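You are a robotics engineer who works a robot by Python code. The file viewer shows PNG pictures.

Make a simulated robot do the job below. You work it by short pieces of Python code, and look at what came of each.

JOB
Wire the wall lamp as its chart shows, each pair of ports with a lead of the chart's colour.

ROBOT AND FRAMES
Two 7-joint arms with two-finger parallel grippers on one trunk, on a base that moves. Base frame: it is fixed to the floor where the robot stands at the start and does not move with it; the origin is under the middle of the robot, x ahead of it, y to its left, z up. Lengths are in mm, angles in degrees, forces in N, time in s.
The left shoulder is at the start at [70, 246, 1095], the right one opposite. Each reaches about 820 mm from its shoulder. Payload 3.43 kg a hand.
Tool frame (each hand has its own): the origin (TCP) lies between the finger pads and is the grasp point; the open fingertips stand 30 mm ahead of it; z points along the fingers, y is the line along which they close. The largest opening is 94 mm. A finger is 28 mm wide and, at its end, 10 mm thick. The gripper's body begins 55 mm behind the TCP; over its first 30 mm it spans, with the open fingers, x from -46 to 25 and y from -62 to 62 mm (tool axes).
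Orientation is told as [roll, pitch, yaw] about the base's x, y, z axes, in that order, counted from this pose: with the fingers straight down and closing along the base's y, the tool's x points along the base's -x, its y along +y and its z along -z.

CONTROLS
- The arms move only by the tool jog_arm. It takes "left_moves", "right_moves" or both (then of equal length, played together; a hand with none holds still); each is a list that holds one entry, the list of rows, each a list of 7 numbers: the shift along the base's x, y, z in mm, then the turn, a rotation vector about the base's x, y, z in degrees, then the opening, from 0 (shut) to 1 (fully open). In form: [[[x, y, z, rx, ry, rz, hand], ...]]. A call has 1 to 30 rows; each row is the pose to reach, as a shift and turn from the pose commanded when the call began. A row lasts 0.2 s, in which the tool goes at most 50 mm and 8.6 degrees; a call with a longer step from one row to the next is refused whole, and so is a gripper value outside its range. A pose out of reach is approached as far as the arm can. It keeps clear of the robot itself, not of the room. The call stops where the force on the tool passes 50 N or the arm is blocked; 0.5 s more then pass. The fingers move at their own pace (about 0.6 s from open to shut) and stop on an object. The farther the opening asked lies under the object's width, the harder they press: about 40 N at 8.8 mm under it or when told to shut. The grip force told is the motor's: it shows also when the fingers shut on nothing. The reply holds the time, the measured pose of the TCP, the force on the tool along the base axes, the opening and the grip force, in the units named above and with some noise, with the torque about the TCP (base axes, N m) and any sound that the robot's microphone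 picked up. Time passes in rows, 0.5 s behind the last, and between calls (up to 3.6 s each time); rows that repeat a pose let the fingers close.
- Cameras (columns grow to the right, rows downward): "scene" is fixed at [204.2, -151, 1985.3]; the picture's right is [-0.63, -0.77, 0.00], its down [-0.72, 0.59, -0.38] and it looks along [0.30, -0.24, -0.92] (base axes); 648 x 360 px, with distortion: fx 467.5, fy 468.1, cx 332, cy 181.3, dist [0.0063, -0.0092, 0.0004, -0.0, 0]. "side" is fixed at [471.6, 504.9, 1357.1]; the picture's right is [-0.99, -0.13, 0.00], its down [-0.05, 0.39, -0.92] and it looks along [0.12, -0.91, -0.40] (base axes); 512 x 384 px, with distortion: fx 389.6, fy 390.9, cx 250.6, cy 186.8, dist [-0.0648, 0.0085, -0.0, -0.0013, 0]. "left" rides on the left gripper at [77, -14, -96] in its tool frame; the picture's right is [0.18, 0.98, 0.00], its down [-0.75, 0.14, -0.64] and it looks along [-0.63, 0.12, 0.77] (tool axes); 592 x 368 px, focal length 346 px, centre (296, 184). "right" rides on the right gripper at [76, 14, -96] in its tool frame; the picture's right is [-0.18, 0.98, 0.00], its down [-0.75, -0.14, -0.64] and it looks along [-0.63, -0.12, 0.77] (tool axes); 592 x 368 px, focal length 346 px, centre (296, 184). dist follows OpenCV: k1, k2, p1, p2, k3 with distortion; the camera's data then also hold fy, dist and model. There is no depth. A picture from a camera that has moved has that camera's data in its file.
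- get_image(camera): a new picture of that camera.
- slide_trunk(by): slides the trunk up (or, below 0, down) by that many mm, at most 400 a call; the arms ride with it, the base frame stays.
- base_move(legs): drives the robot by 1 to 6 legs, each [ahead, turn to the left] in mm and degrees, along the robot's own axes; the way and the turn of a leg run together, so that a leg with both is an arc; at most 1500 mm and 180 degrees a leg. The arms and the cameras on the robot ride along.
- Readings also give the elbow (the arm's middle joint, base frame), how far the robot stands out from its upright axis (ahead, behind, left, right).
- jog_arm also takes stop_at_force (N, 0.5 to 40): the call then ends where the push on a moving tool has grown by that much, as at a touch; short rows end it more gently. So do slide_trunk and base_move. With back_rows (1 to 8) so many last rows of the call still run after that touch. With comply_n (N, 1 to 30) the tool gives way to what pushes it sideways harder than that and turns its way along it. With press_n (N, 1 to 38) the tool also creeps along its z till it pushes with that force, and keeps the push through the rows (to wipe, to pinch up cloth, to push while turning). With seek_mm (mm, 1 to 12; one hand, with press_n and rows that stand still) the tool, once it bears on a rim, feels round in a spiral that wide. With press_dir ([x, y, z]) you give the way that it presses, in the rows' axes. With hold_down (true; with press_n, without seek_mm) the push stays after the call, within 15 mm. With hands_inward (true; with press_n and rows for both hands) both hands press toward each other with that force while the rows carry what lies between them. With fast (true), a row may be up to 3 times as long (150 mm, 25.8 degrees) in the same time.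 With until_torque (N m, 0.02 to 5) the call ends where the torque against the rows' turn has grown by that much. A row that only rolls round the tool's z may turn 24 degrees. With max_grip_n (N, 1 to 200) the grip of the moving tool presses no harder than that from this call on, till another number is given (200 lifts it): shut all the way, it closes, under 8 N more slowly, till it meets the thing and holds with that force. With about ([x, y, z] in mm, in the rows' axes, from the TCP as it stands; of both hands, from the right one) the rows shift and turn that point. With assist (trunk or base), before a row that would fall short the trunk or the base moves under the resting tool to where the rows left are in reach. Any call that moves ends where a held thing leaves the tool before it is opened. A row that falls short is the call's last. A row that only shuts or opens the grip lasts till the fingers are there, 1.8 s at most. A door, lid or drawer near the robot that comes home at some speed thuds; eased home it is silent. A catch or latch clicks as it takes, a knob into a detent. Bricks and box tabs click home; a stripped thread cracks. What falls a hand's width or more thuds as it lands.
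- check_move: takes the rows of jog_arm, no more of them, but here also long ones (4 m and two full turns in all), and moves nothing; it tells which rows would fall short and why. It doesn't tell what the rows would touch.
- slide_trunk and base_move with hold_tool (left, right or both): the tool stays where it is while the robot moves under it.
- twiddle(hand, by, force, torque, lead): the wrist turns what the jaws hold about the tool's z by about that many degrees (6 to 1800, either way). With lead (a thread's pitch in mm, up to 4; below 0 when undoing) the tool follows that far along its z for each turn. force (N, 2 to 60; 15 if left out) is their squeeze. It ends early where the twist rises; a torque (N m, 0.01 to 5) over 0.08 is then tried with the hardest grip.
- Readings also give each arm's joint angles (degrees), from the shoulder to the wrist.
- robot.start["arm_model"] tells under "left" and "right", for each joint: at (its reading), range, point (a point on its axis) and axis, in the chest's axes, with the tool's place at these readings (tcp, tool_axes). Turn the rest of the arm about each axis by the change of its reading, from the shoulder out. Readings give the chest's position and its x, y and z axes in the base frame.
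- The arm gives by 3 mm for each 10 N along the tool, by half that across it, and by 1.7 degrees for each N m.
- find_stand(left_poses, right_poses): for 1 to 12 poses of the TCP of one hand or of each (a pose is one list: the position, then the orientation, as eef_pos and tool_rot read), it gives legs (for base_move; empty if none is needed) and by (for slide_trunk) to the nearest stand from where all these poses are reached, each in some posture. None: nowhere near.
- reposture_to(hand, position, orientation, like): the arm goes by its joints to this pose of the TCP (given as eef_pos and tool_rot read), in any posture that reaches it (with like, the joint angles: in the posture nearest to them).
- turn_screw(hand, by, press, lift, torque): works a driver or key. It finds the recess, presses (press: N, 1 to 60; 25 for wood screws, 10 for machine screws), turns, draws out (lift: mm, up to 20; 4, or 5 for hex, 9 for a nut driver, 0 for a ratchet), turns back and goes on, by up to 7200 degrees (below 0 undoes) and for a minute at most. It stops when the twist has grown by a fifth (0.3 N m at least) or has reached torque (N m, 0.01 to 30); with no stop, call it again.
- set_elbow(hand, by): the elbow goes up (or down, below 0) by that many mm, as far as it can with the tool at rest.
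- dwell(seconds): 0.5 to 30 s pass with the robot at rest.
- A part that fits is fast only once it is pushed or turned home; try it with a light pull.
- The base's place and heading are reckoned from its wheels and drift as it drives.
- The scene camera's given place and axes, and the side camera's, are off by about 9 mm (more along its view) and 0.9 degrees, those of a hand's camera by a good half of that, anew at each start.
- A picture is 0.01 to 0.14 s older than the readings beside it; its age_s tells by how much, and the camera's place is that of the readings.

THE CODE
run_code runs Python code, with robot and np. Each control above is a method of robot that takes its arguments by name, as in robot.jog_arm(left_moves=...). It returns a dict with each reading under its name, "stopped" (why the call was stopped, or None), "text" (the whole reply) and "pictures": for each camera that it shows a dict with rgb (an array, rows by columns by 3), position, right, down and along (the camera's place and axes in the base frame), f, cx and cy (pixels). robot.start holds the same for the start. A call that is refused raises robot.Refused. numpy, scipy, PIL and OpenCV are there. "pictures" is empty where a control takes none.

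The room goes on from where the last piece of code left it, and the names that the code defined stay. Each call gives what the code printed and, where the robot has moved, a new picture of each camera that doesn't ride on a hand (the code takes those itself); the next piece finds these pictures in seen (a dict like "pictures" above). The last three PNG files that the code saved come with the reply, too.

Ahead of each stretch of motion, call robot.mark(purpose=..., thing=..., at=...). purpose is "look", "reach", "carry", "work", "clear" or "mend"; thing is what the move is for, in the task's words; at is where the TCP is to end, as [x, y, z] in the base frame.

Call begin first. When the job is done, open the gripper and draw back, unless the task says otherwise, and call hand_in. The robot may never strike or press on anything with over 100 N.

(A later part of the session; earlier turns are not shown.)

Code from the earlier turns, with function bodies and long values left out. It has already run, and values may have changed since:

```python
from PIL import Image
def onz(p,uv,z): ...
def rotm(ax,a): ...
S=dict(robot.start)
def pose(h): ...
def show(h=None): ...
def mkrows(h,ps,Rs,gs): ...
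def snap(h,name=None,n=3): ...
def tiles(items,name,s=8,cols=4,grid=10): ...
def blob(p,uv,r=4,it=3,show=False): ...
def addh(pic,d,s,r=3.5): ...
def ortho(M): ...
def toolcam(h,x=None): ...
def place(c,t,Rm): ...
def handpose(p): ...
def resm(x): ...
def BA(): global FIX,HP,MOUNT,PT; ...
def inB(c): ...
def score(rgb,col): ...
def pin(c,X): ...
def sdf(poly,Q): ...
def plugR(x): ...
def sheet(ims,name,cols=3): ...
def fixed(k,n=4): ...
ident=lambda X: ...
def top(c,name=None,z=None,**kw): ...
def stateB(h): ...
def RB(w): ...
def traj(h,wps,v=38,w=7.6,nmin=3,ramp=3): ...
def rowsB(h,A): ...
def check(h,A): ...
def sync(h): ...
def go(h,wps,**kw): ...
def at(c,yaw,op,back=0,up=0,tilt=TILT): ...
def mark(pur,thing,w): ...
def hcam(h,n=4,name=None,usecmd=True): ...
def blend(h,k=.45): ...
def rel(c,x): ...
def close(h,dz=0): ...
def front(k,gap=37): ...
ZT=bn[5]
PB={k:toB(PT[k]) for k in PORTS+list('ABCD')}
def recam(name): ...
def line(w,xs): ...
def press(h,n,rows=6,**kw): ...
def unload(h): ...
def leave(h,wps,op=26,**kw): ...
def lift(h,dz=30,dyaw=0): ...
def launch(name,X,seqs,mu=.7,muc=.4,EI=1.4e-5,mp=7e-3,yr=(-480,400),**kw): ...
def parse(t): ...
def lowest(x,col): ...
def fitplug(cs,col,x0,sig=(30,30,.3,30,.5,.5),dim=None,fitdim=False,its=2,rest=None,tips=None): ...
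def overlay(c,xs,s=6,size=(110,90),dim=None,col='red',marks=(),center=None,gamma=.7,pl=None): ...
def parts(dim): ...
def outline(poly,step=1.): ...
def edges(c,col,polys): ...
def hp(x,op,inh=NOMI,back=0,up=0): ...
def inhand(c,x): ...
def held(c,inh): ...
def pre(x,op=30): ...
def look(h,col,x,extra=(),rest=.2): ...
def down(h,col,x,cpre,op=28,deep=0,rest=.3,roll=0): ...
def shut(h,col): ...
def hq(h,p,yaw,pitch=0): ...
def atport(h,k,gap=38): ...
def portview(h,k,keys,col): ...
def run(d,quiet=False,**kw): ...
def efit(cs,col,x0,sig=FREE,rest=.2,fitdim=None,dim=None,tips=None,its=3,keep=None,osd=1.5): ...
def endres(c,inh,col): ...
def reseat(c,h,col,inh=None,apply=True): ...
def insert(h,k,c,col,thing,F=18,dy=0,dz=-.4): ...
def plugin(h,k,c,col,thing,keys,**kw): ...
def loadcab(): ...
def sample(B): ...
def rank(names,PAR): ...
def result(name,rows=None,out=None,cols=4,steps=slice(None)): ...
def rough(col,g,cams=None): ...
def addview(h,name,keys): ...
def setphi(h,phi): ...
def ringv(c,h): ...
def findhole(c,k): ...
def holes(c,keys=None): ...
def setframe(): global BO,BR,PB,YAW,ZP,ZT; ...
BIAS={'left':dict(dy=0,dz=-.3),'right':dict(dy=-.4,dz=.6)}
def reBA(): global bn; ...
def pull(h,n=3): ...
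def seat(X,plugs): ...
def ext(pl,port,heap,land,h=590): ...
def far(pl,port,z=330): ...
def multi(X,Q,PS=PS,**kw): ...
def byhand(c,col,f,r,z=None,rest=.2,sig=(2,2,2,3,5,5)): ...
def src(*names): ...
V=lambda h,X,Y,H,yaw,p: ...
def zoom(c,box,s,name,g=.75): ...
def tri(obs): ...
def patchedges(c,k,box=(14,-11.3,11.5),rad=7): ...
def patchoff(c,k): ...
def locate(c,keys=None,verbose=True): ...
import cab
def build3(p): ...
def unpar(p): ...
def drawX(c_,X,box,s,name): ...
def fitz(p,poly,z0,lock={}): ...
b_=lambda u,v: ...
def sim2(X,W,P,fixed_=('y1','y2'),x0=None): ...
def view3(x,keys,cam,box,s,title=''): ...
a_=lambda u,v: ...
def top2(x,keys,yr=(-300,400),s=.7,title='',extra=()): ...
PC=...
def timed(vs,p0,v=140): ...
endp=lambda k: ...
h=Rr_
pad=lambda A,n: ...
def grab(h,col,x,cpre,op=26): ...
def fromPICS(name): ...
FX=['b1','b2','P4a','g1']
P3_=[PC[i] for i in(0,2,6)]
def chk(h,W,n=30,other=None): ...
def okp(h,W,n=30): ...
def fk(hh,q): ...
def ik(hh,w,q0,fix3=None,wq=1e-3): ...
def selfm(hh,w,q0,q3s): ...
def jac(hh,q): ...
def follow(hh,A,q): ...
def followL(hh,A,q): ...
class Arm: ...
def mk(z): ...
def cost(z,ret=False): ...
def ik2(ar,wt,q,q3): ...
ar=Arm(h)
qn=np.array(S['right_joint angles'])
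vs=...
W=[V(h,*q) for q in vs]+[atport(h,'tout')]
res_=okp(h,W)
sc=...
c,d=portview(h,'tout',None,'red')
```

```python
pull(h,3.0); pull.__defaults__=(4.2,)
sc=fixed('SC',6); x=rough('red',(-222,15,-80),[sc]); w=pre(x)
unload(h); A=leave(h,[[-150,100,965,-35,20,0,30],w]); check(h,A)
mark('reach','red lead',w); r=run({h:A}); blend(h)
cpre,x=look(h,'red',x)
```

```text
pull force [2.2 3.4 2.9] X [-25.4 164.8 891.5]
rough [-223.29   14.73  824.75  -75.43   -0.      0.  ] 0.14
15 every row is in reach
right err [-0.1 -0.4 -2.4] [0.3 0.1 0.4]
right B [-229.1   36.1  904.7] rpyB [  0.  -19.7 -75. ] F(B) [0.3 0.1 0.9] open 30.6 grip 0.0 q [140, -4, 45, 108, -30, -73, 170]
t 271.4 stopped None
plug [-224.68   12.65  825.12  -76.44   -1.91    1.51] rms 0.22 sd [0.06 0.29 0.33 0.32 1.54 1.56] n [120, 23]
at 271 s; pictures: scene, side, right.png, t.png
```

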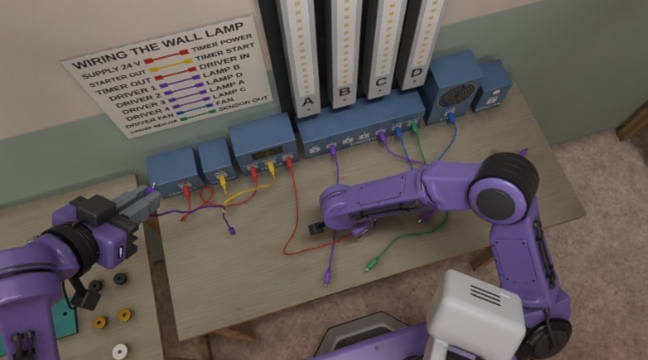

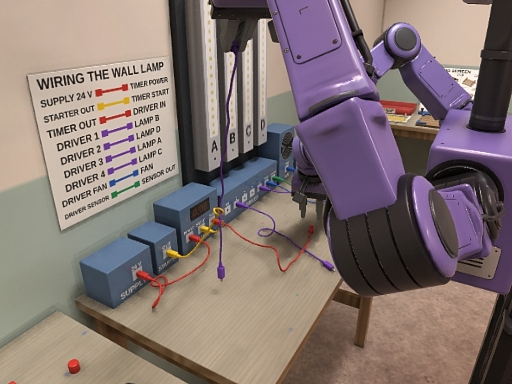

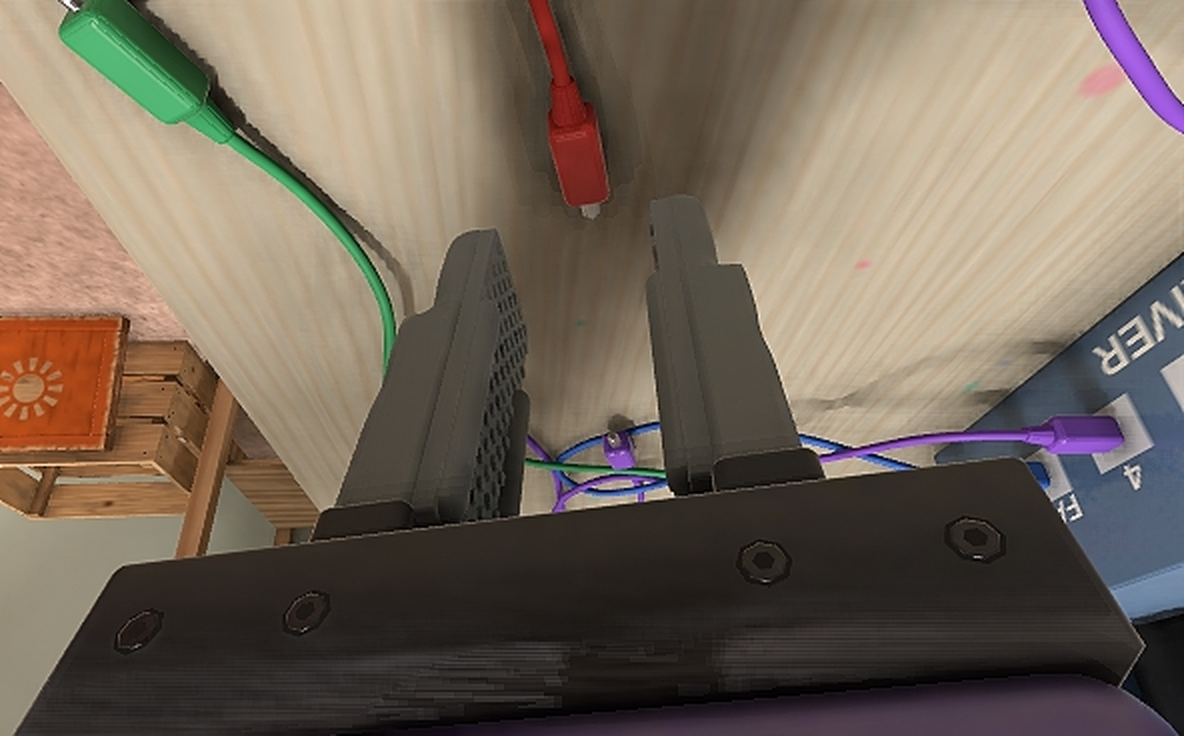

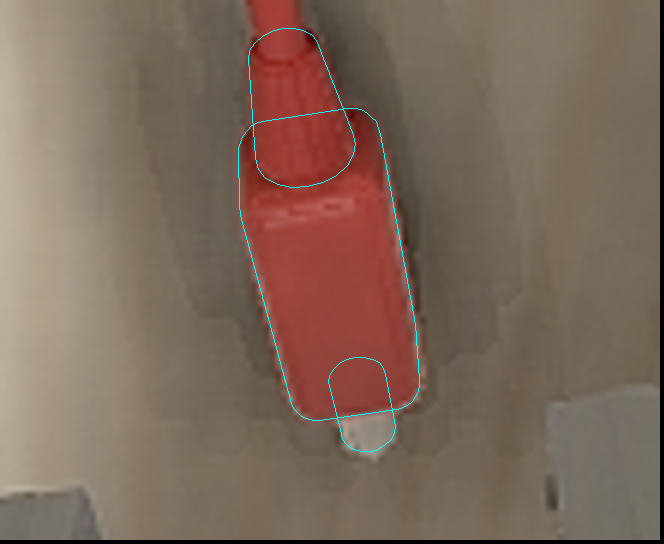

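```python
x[4]=-1; c,x2,ok=grab(h,'red',x,cpre)
if ok:
    W=[lift(h,25),V(h,-175,45,95,-50,0),V(h,-95,85,95,-14,0),atport(h,'din')]; print(okp(h,W))
    mark('carry','red lead',W[-1]); r=go(h,W,v=28); blend(h)
    c=hcam(h); reseat(c,h,'red',apply=False); c,d=portview(h,'din',None,'red')
```

```text
plug [-224.7    12.76  824.59  -76.56    0.23   -0.  ] rms 0.37 sd [0.07 0.41 0.3  0.21 0.77 1.1 ] offs [-0.05  0.62] | in hand [-4.   30.35 18.69] side 0.8 skew 0.1 F [-0.6, -0.5, 2.9] None
opening 11.9 39.8
held
ok
right err [ 1.1 -0.5  0.9] [-0.3 -0.   0.3]
right B [-50.4  91.6 891.7] rpyB [ -0.3 -18.7   0.4] F(B) [-0.2 -0.2  0.1] open 11.8 grip 40.0 q [115, 3, 53, 78, -56, -66, 86]
t 277.8 stopped None
end residuals [ 0.08 -0.83] (8, 5) -> [-4.2  30.23 19.77]
tcp by ['d2', 'd3'] 13 edges [-51.68  91.88 892.12] shift [-0.57 -0.38  0.19] res [ 0.2 -0.   0.  -0.2  0.  -0.3  0.1 -0.3 -0.  -0.1 -0.  -0.   0.   0.2  0.4  0.   0.1]
plug [-38.18  91.79 864.64   0.24  -0.04  -0.29] tip-hole [-15.18  -0.19   1.33]
at 278 s; pictures: scene, side, g.png, right.png, t.png
```

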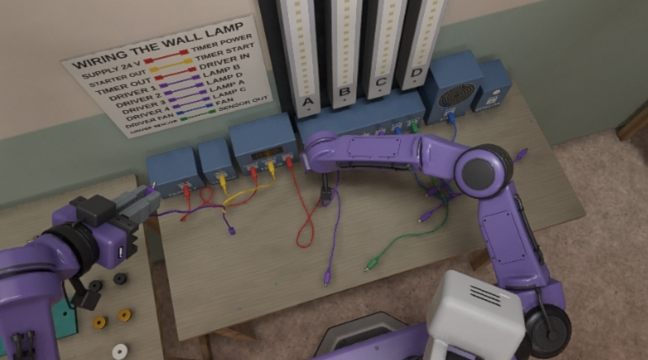

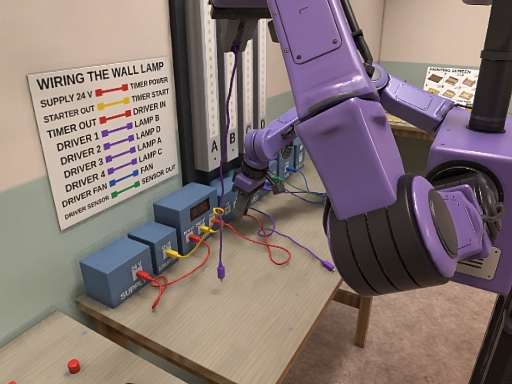

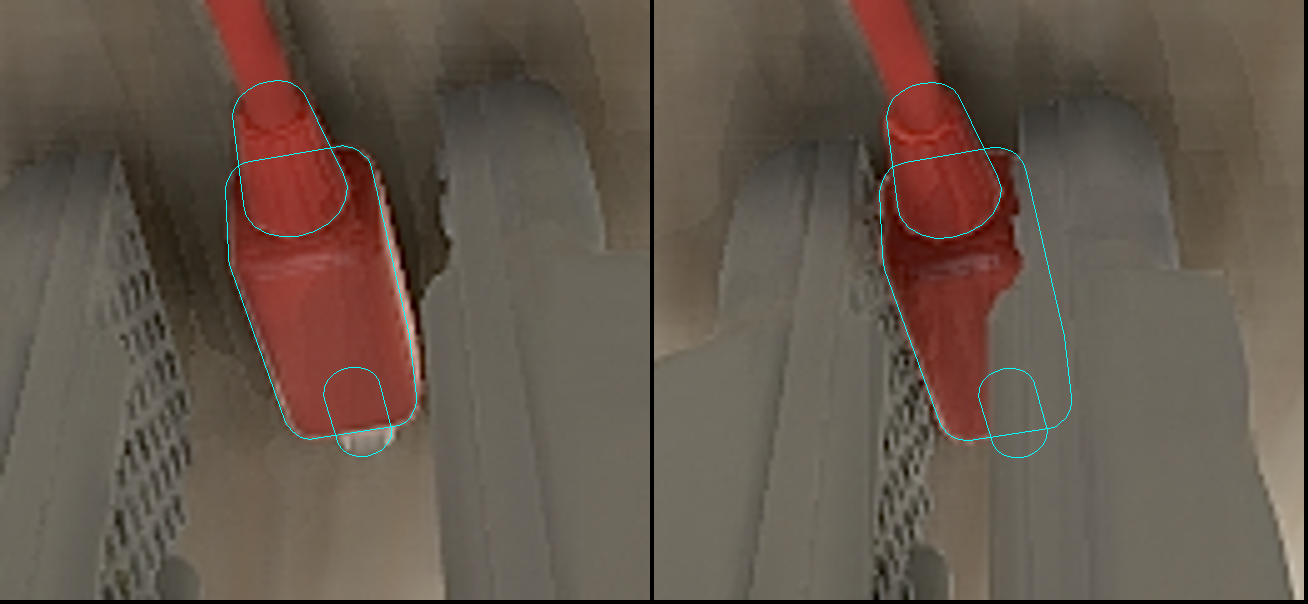

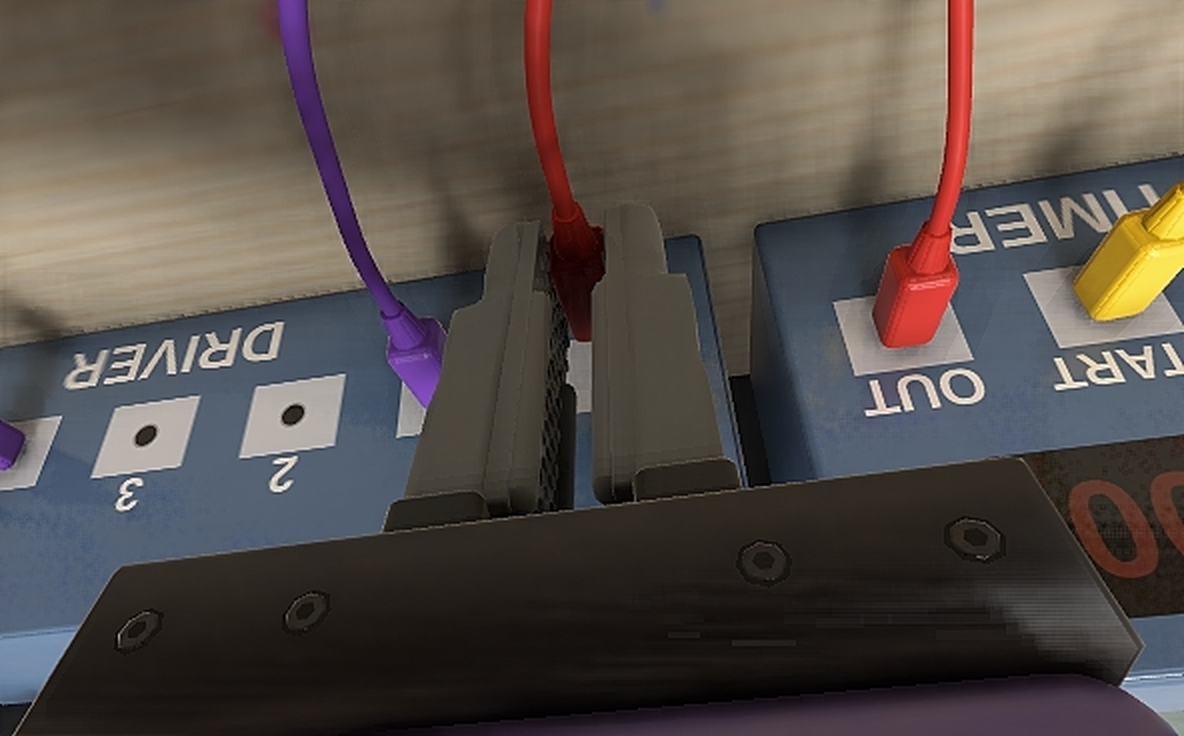

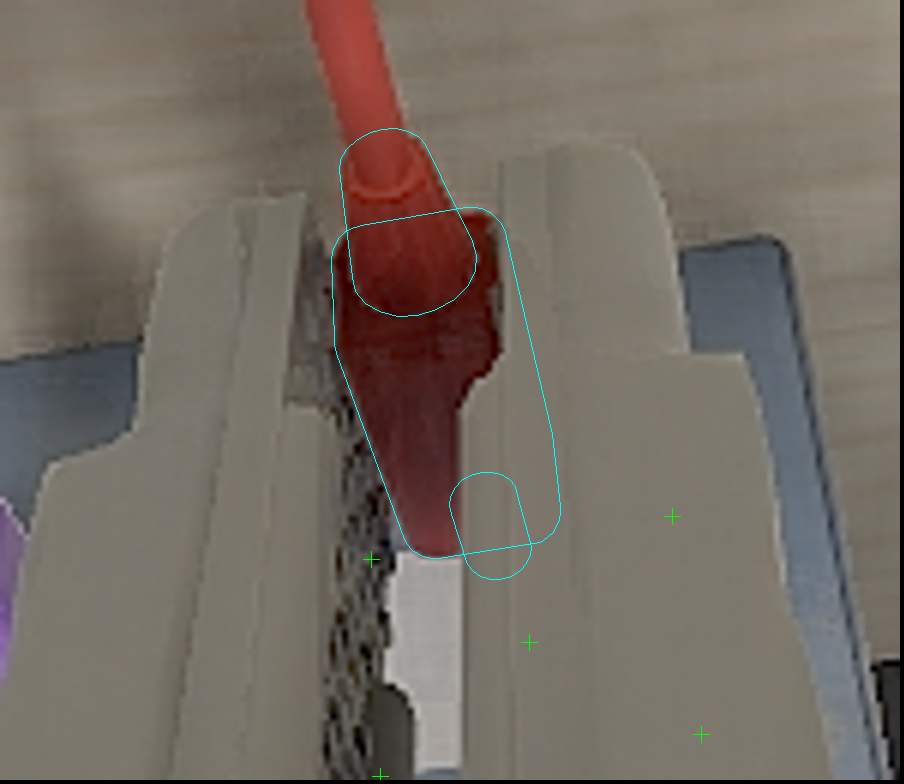

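```python
c2=plugin(h,'din',c,'red','red lead',None,**BIAS[h])
sc=fixed('SC',8); top(sc,'top.png')
```

```text
right err [-10.5   0.2   1.4] [-0.2  0.7 -0.3]
right B [-27.5  92.1 891.5] rpyB [ -0.1 -18.   -0.3] F(B) [-6.1 -3.5  4.3] open 11.8 grip 40.3 q [112, 1, 53, 69, -53, -68, 81]
t 281.3 stopped stopped in row 14 (right hand): the force on the tool changed by as much as was asked; the commanded pose now lies on the row's line, as far along as the tool got
['heard: snap', "stopped in row 14 (right hand): the force on the tool changed by as much as was asked; the commanded pose now lies on the row's line, as far along as the tool got"]
expected seat [-28.1  91.9 891.1]
tcp by ['d2', 'd3'] 13 edges [-28.16  92.42 891.91] shift [-0.02 -0.06  0.64] res [ 0.3  0.   0.1  0.   0.   0.1 -0.  -0.1  0.   0.  -0.  -0.   0.   0.3  0.4 -0.1 -0. ]
pull force [ 3.2 -1.   1. ] X [-28.   91.9 891. ]
tcp by ['d2', 'd3'] 13 edges [-28.56  92.19 891.38] shift [-0.54  0.07  0.36] res [ 0.2 -0.   0.1  0.  -0.   0.1 -0.1 -0.  -0.1  0.   0.  -0.1  0.   0.3  0.4  0.  -0. ]
at 282 s; pictures: scene, side, right.png, top.png
```

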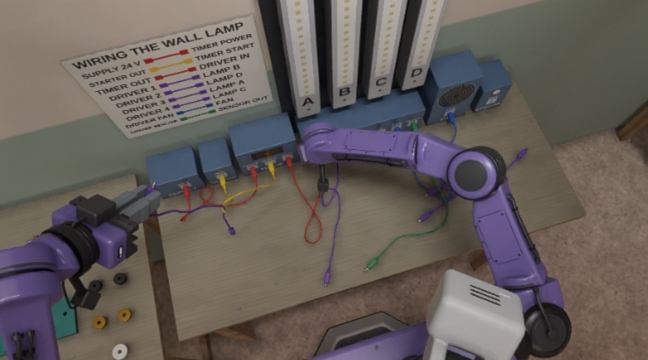

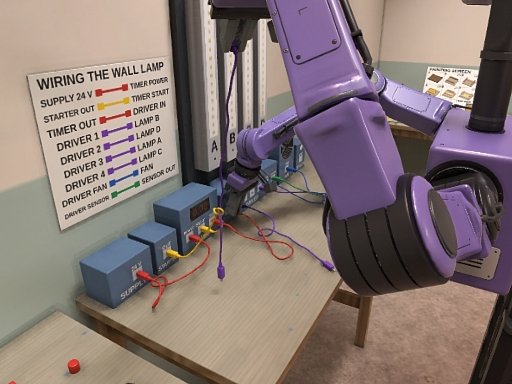

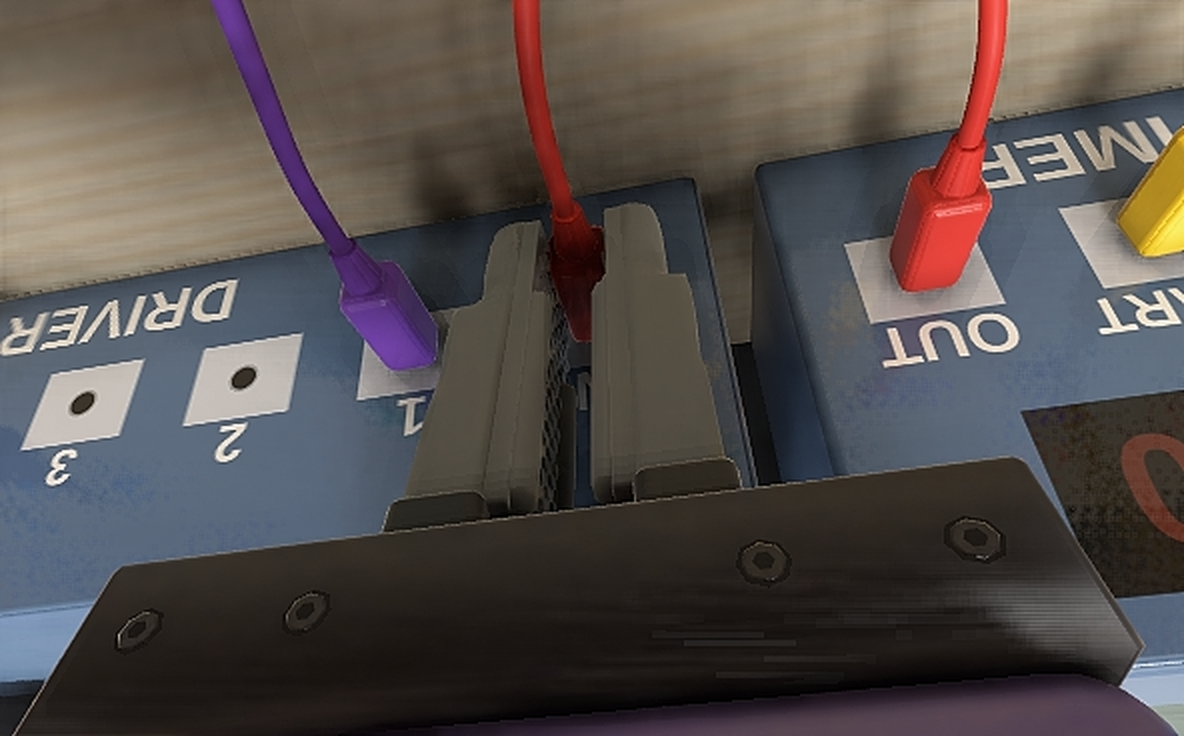

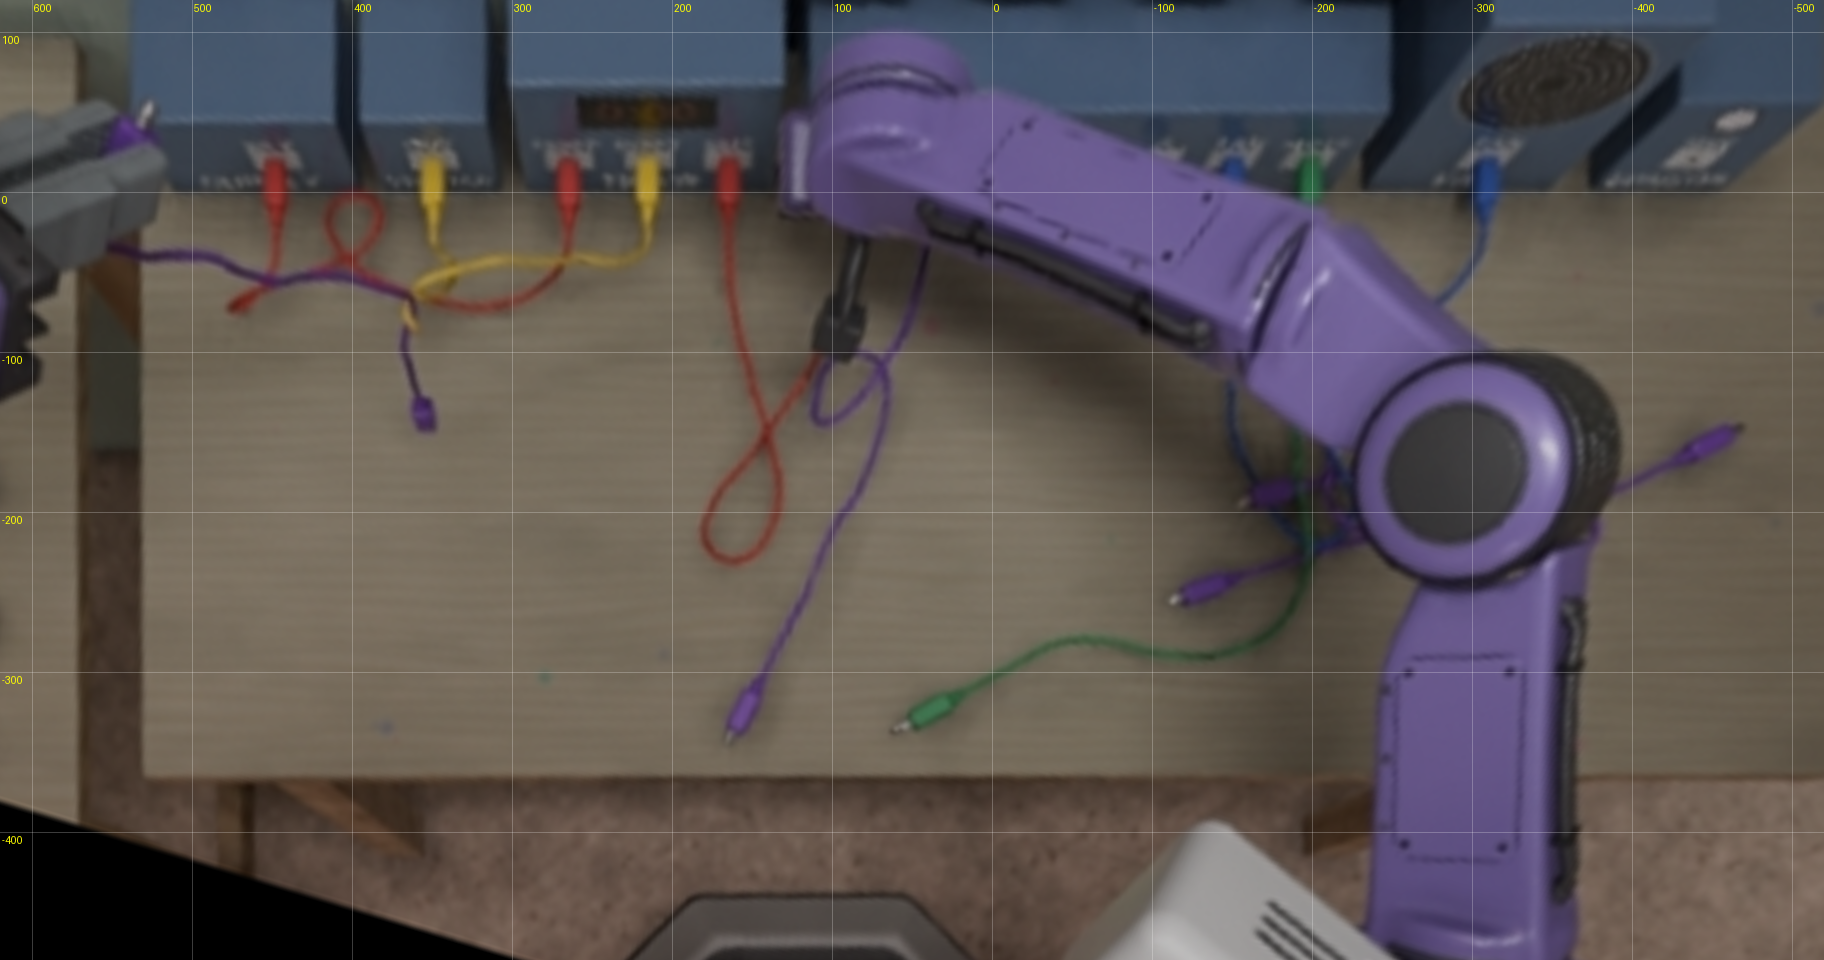

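```python
im=Image.open('z.png'); a=np.array(im).astype(float); b=a[420:800,0:800]; b=np.clip((b-b.mean((0,1)))*2.2+140,0,255).astype(np.uint8); Image.fromarray(b).resize((1600,760),Image.BICUBIC).save('e.png')
zoom(cpre,(250,195,350,265),14,'z2.png')
top(sc,'top.png',xr=(-270,-110),yr=(-490,-330),s=6,grid=50)
```

```text
at 282 s; pictures: e.png, z2.png, top.png
```

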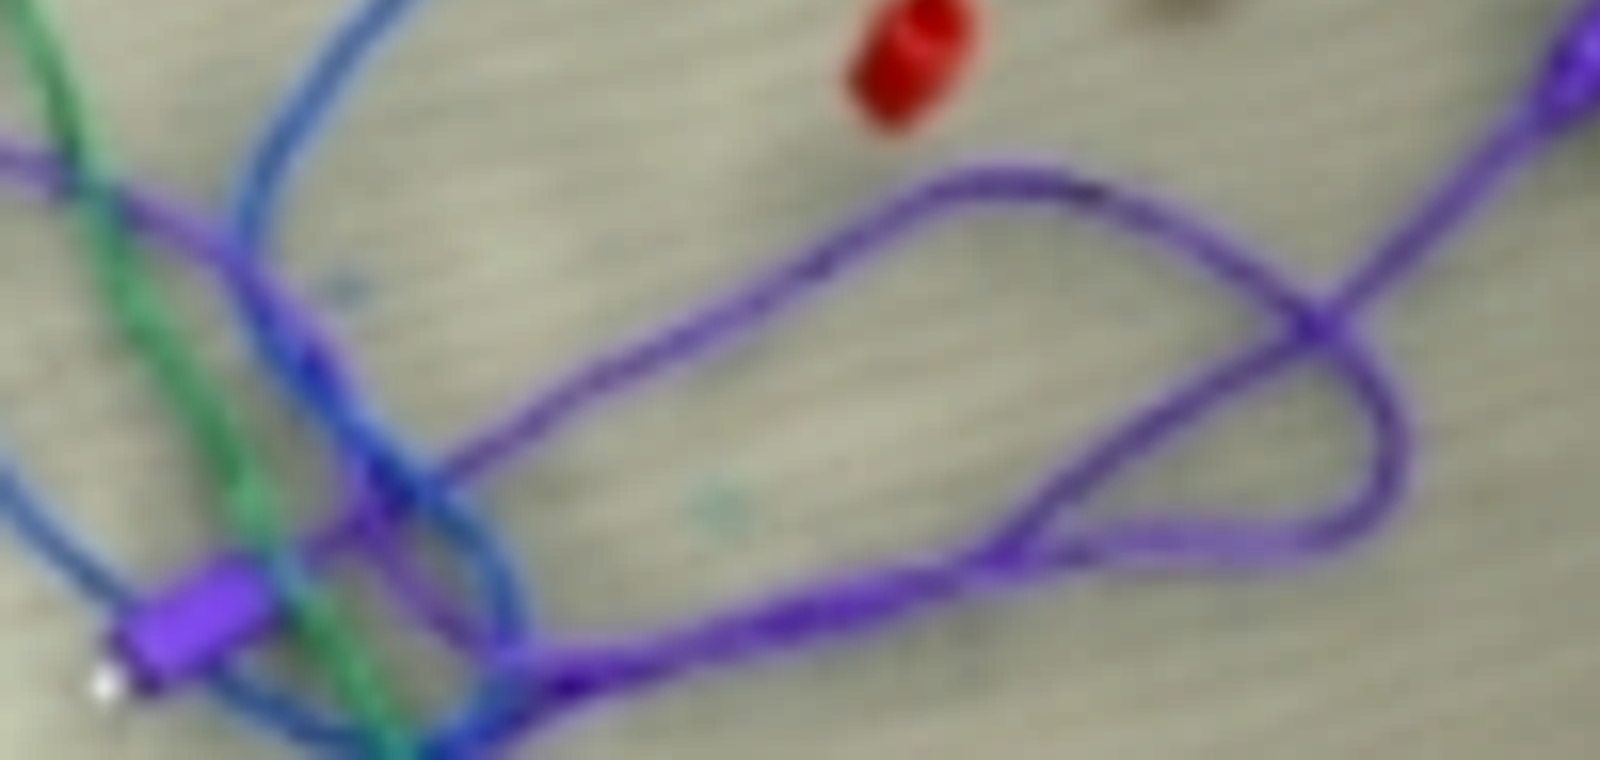

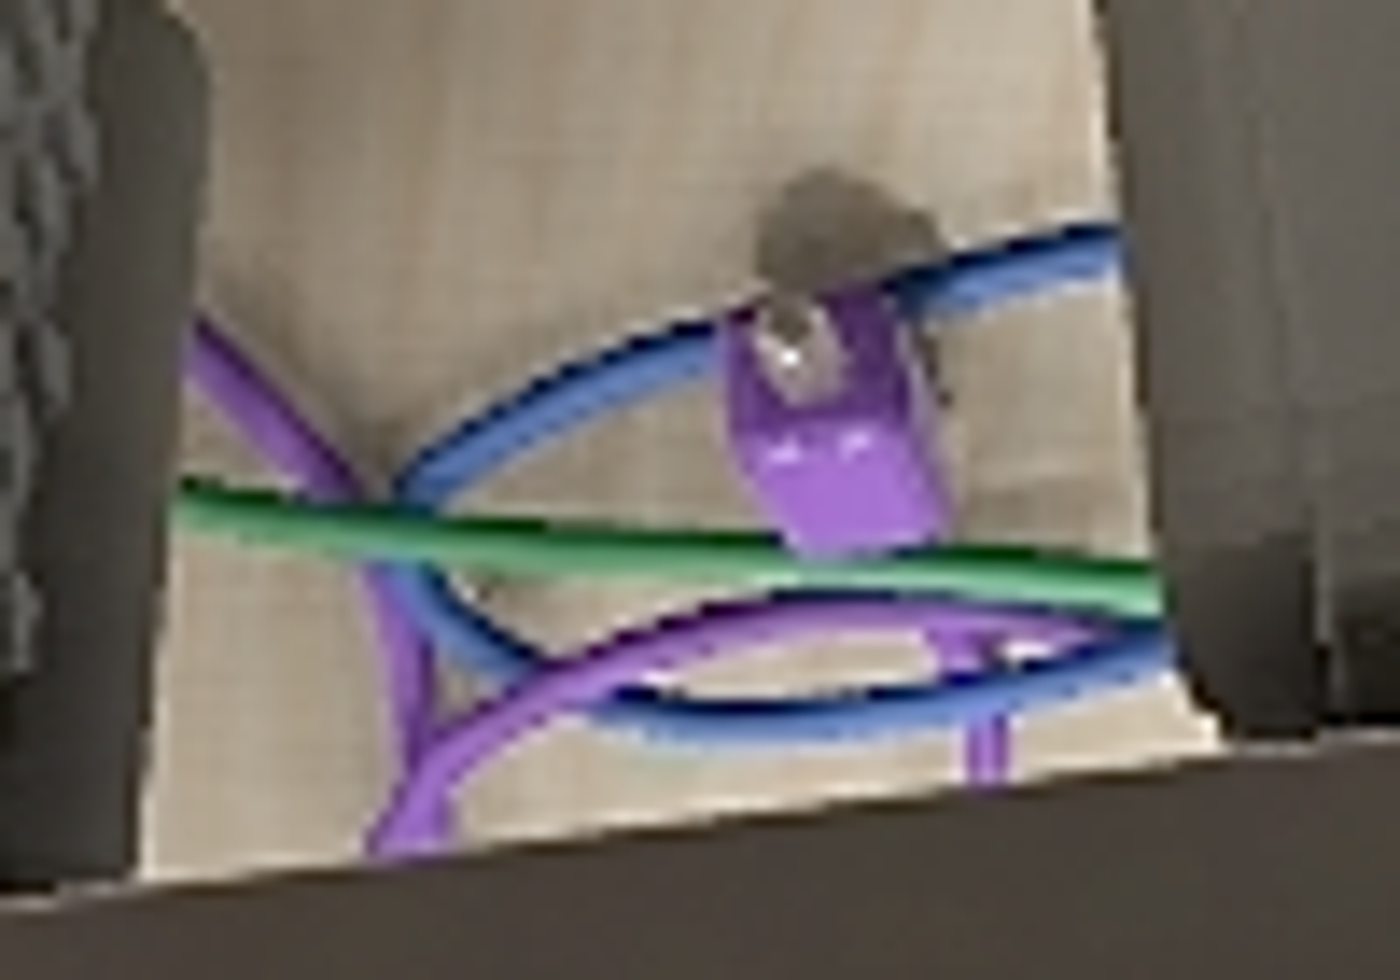

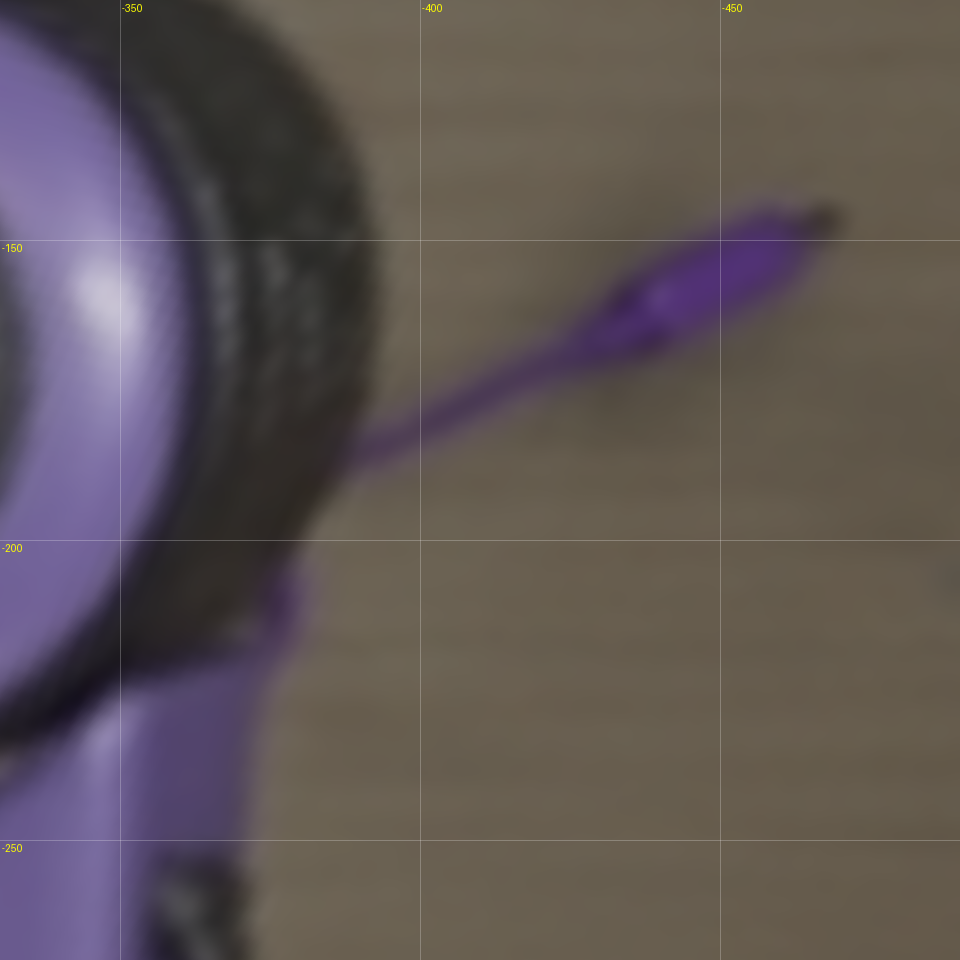

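```python
def bp(pts,box=(420,100),s=8): return [tuple(onz(sc,np.array([box[0]+u/s,box[1]+v/s]),ZT+z)-[0,0,ZT]) for u,v,z in pts]
P4p=[(-14,-91.8,45),(-38,-91.8,45),(-62,-103,46),(-88,-135,43)]+bp([(0,497,36),(60,515,33),(120,550,28),(160,603,16),(185,680,11),(205,718,12),(245,750,13),(300,760,10),(380,745,3),(450,722,2),(500,695,2),(560,640,2),(660,582,2),(740,510,4),(780,468,6.3),(815,432,6.3)])
P3p=bp([(98,733,10),(150,703,6),(190,680,3),(230,658,2),(320,605,2),(420,548,2),(480,514,3),(540,516,4),(600,540,6),(660,582,8),(697,635,9),(685,680,10),(640,692,11),(560,692,11),(490,703,9),(400,722,4),(300,758,2),(240,790,2)])+bp([(400,855,2),(320,905,5),(272,940,6.3)],(380,60),6)
Bp=[(-14,-137.7,45),(-38,-137.7,45),(-80,-140,37),(-130,-147,20)]+bp([(0,660,8),(45,705,3),(100,757,2),(170,790,2),(222,780,3),(252,750,6),(248,710,10),(205,660,16),(150,610,22),(122,540,21),(140,490,24),(200,410,31),(270,320,39),(288,240,44)])+[(-38,-290.8,45),(-14,-290.8,45)]
Gp=[(-14,-184,45),(-38,-184,45),(-80,-180,46),(-125,-178,39),(-185,-184,23),(-225,-193,11),(-262,-186,3),(-285,-160,2),(-289,-120,2),(-281,-60,2),(-300,-5,2),(-313,20,6),(-322,42,6.3)]
XR={'b':build3(Bp),'P4':build3(P4p),'P3':build3(P3p),'g':build3(Gp)}
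for a,b in[('b','P4'),('b','P3'),('P3','P4'),('g','P4'),('g','P3'),('g','b')]:
    zi=lambda X,i:np.interp(i,np.arange(len(X)),X[:,2]); print(a,b,[round(float(zi(XR[a],i)-zi(XR[b],j)),1) for i,j in cab.xings(XR[a],XR[b])])
sheet([top2(list(XR.values()),list(XR),yr=(-520,100),s=2)],'s.png'); print(XR['P3'][[1,-2]],XR['P4'][-2])
```

```text
len 452
len 454
len 458
len 456
b P4 [-7.8, -7.6, 7.4, -4.3]
b P3 [-8.9, 13.5]
P3 P4 [-7.2, 5.9, 6.2, -9.4]
g P4 [6.6]
g P3 [14.7, 7.6]
g b [12.1]
[[-192.46 -165.02   11.68]
 [-251.15 -123.66    6.65]] [-154.25 -453.56    6.48]
at 282 s; pictures: s.png
```

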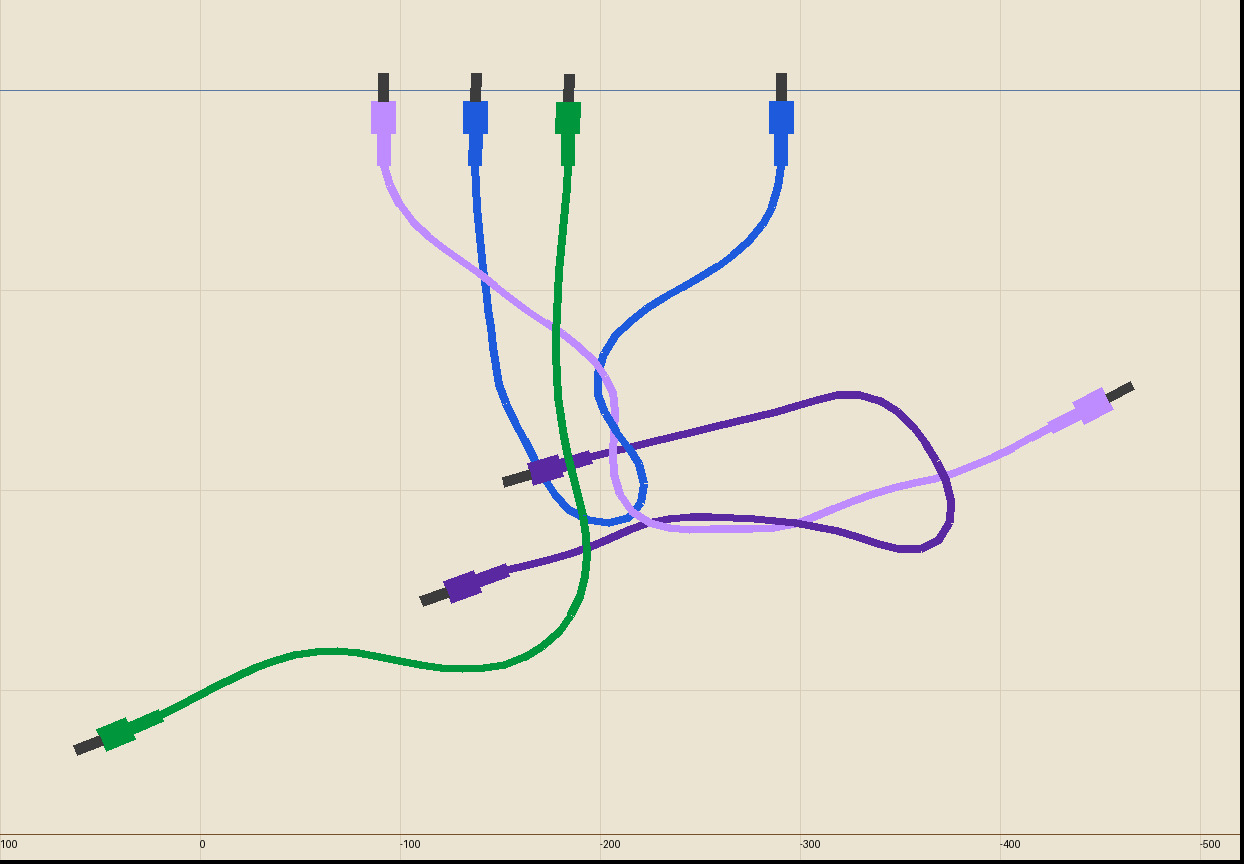

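```python
p3=(-249,-131,6); s0=[(-249,-131,32,110,0)]
opts={'low':s0+[(-220,-70,80,75,0),(-130,-10,90,25,0)]+endp('d2'),
'up':s0+[(-250,-140,170,85,8),(-240,-170,380,50,22),(-230,-180,600,30,32),(-215,-60,560,15,30),(-190,-30,450,5,22),(-140,-30,300,0,10),(-90,-10,130,0,0)]+endp('d2'),
'left':s0+[(-255,-70,140,90,8),(-255,0,330,60,22),(-245,30,560,30,32),(-200,0,470,10,25),(-140,-30,300,0,10),(-90,-10,130,0,0)]+endp('d2'),
'right':s0+[(-280,-190,160,85,8),(-280,-280,370,50,22),(-250,-320,600,30,32),(-215,-60,560,15,30),(-190,-30,450,5,22),(-140,-30,300,0,10),(-90,-10,130,0,0)]+endp('d2')}
o5=sim2(XR,[{'P3b':timed(vs,p3,160)} for vs in opts.values() for p in P3_],[p for _ in opts for p in P3_],fixed_=FX)
sheet([top2(o['x'][-1],list(XR),yr=(-520,140),s=.8,title=list(opts)[i//3]+' T'+str(o['T'].max(0).round(1))) for i,o in enumerate(o5)],'s.png',3)
```

```text
80
at 282 s; pictures: s.png
```

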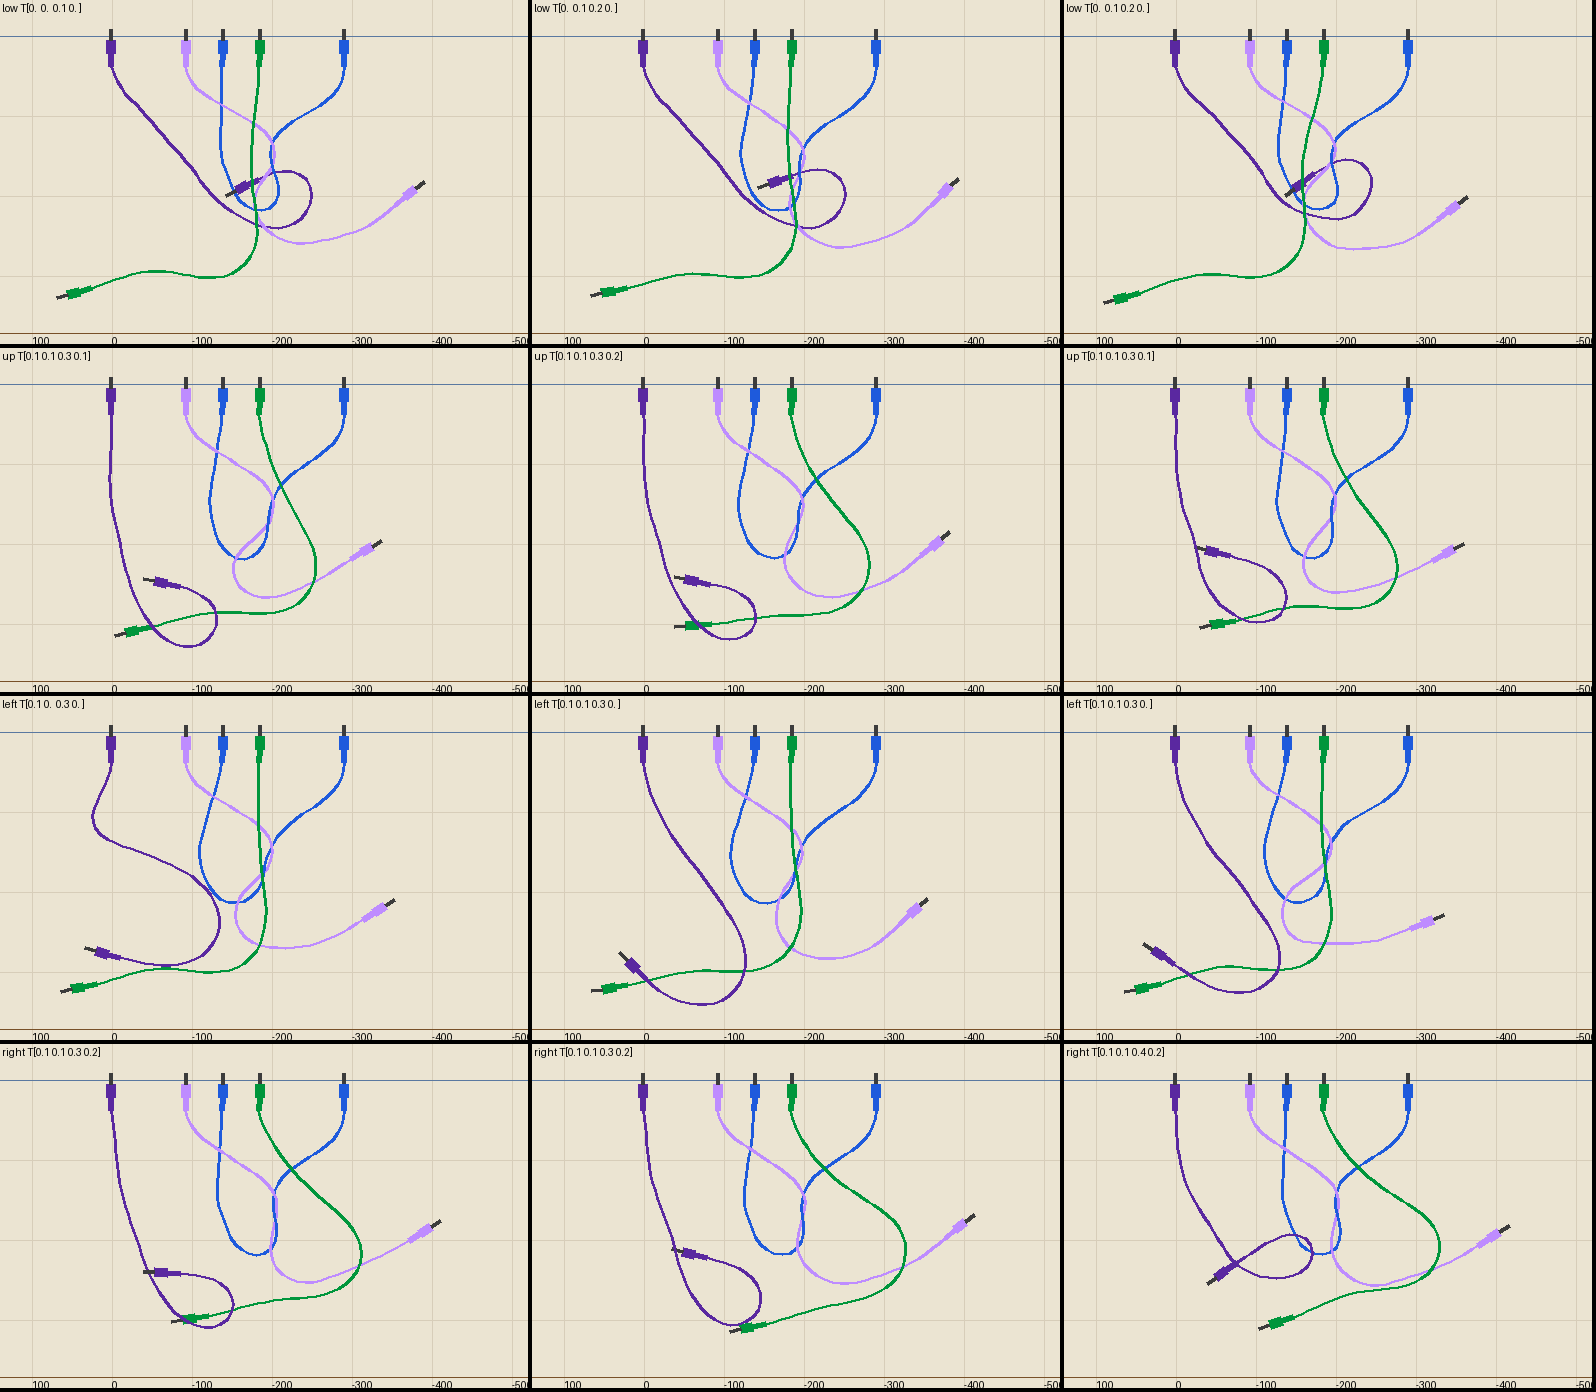

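```python
endl=lambda k:[(0,PB[k][1],189,0,0),(24,PB[k][1],189,0,0)]
opts={'a':s0+[(-250,-70,140,90,8),(-235,0,330,60,20),(-200,35,540,30,30),(-172,10,470,10,25),(-140,-70,385,0,15),(-80,-155,270,0,5)]+endl('D'),
'b':s0+[(-250,-70,140,90,8),(-230,10,330,60,20),(-185,55,520,25,30),(-160,10,450,0,22),(-120,-90,360,-10,12),(-65,-165,255,-4,4)]+endl('D'),
'c':s0+[(-245,-60,120,90,5),(-215,30,300,60,20),(-180,70,480,25,28),(-150,0,430,0,22),(-115,-95,350,-10,12),(-65,-165,255,-4,4)]+endl('D')}
P4b_=[PC[i] for i in(0,2,4,6)]
o6=sim2(XR,[{'P3b':timed(vs,p3,150)} for vs in opts.values() for p in P4b_],[p for _ in opts for p in P4b_],fixed_=FX)
sheet([top2(o['x'][-1],list(XR),yr=(-450,140),s=.72,title=list(opts)[i//4]+' T'+str(o['T'].max(0).round(1))) for i,o in enumerate(o6)],'s.png',4)
```

```text
48
at 282 s; pictures: s.png
```

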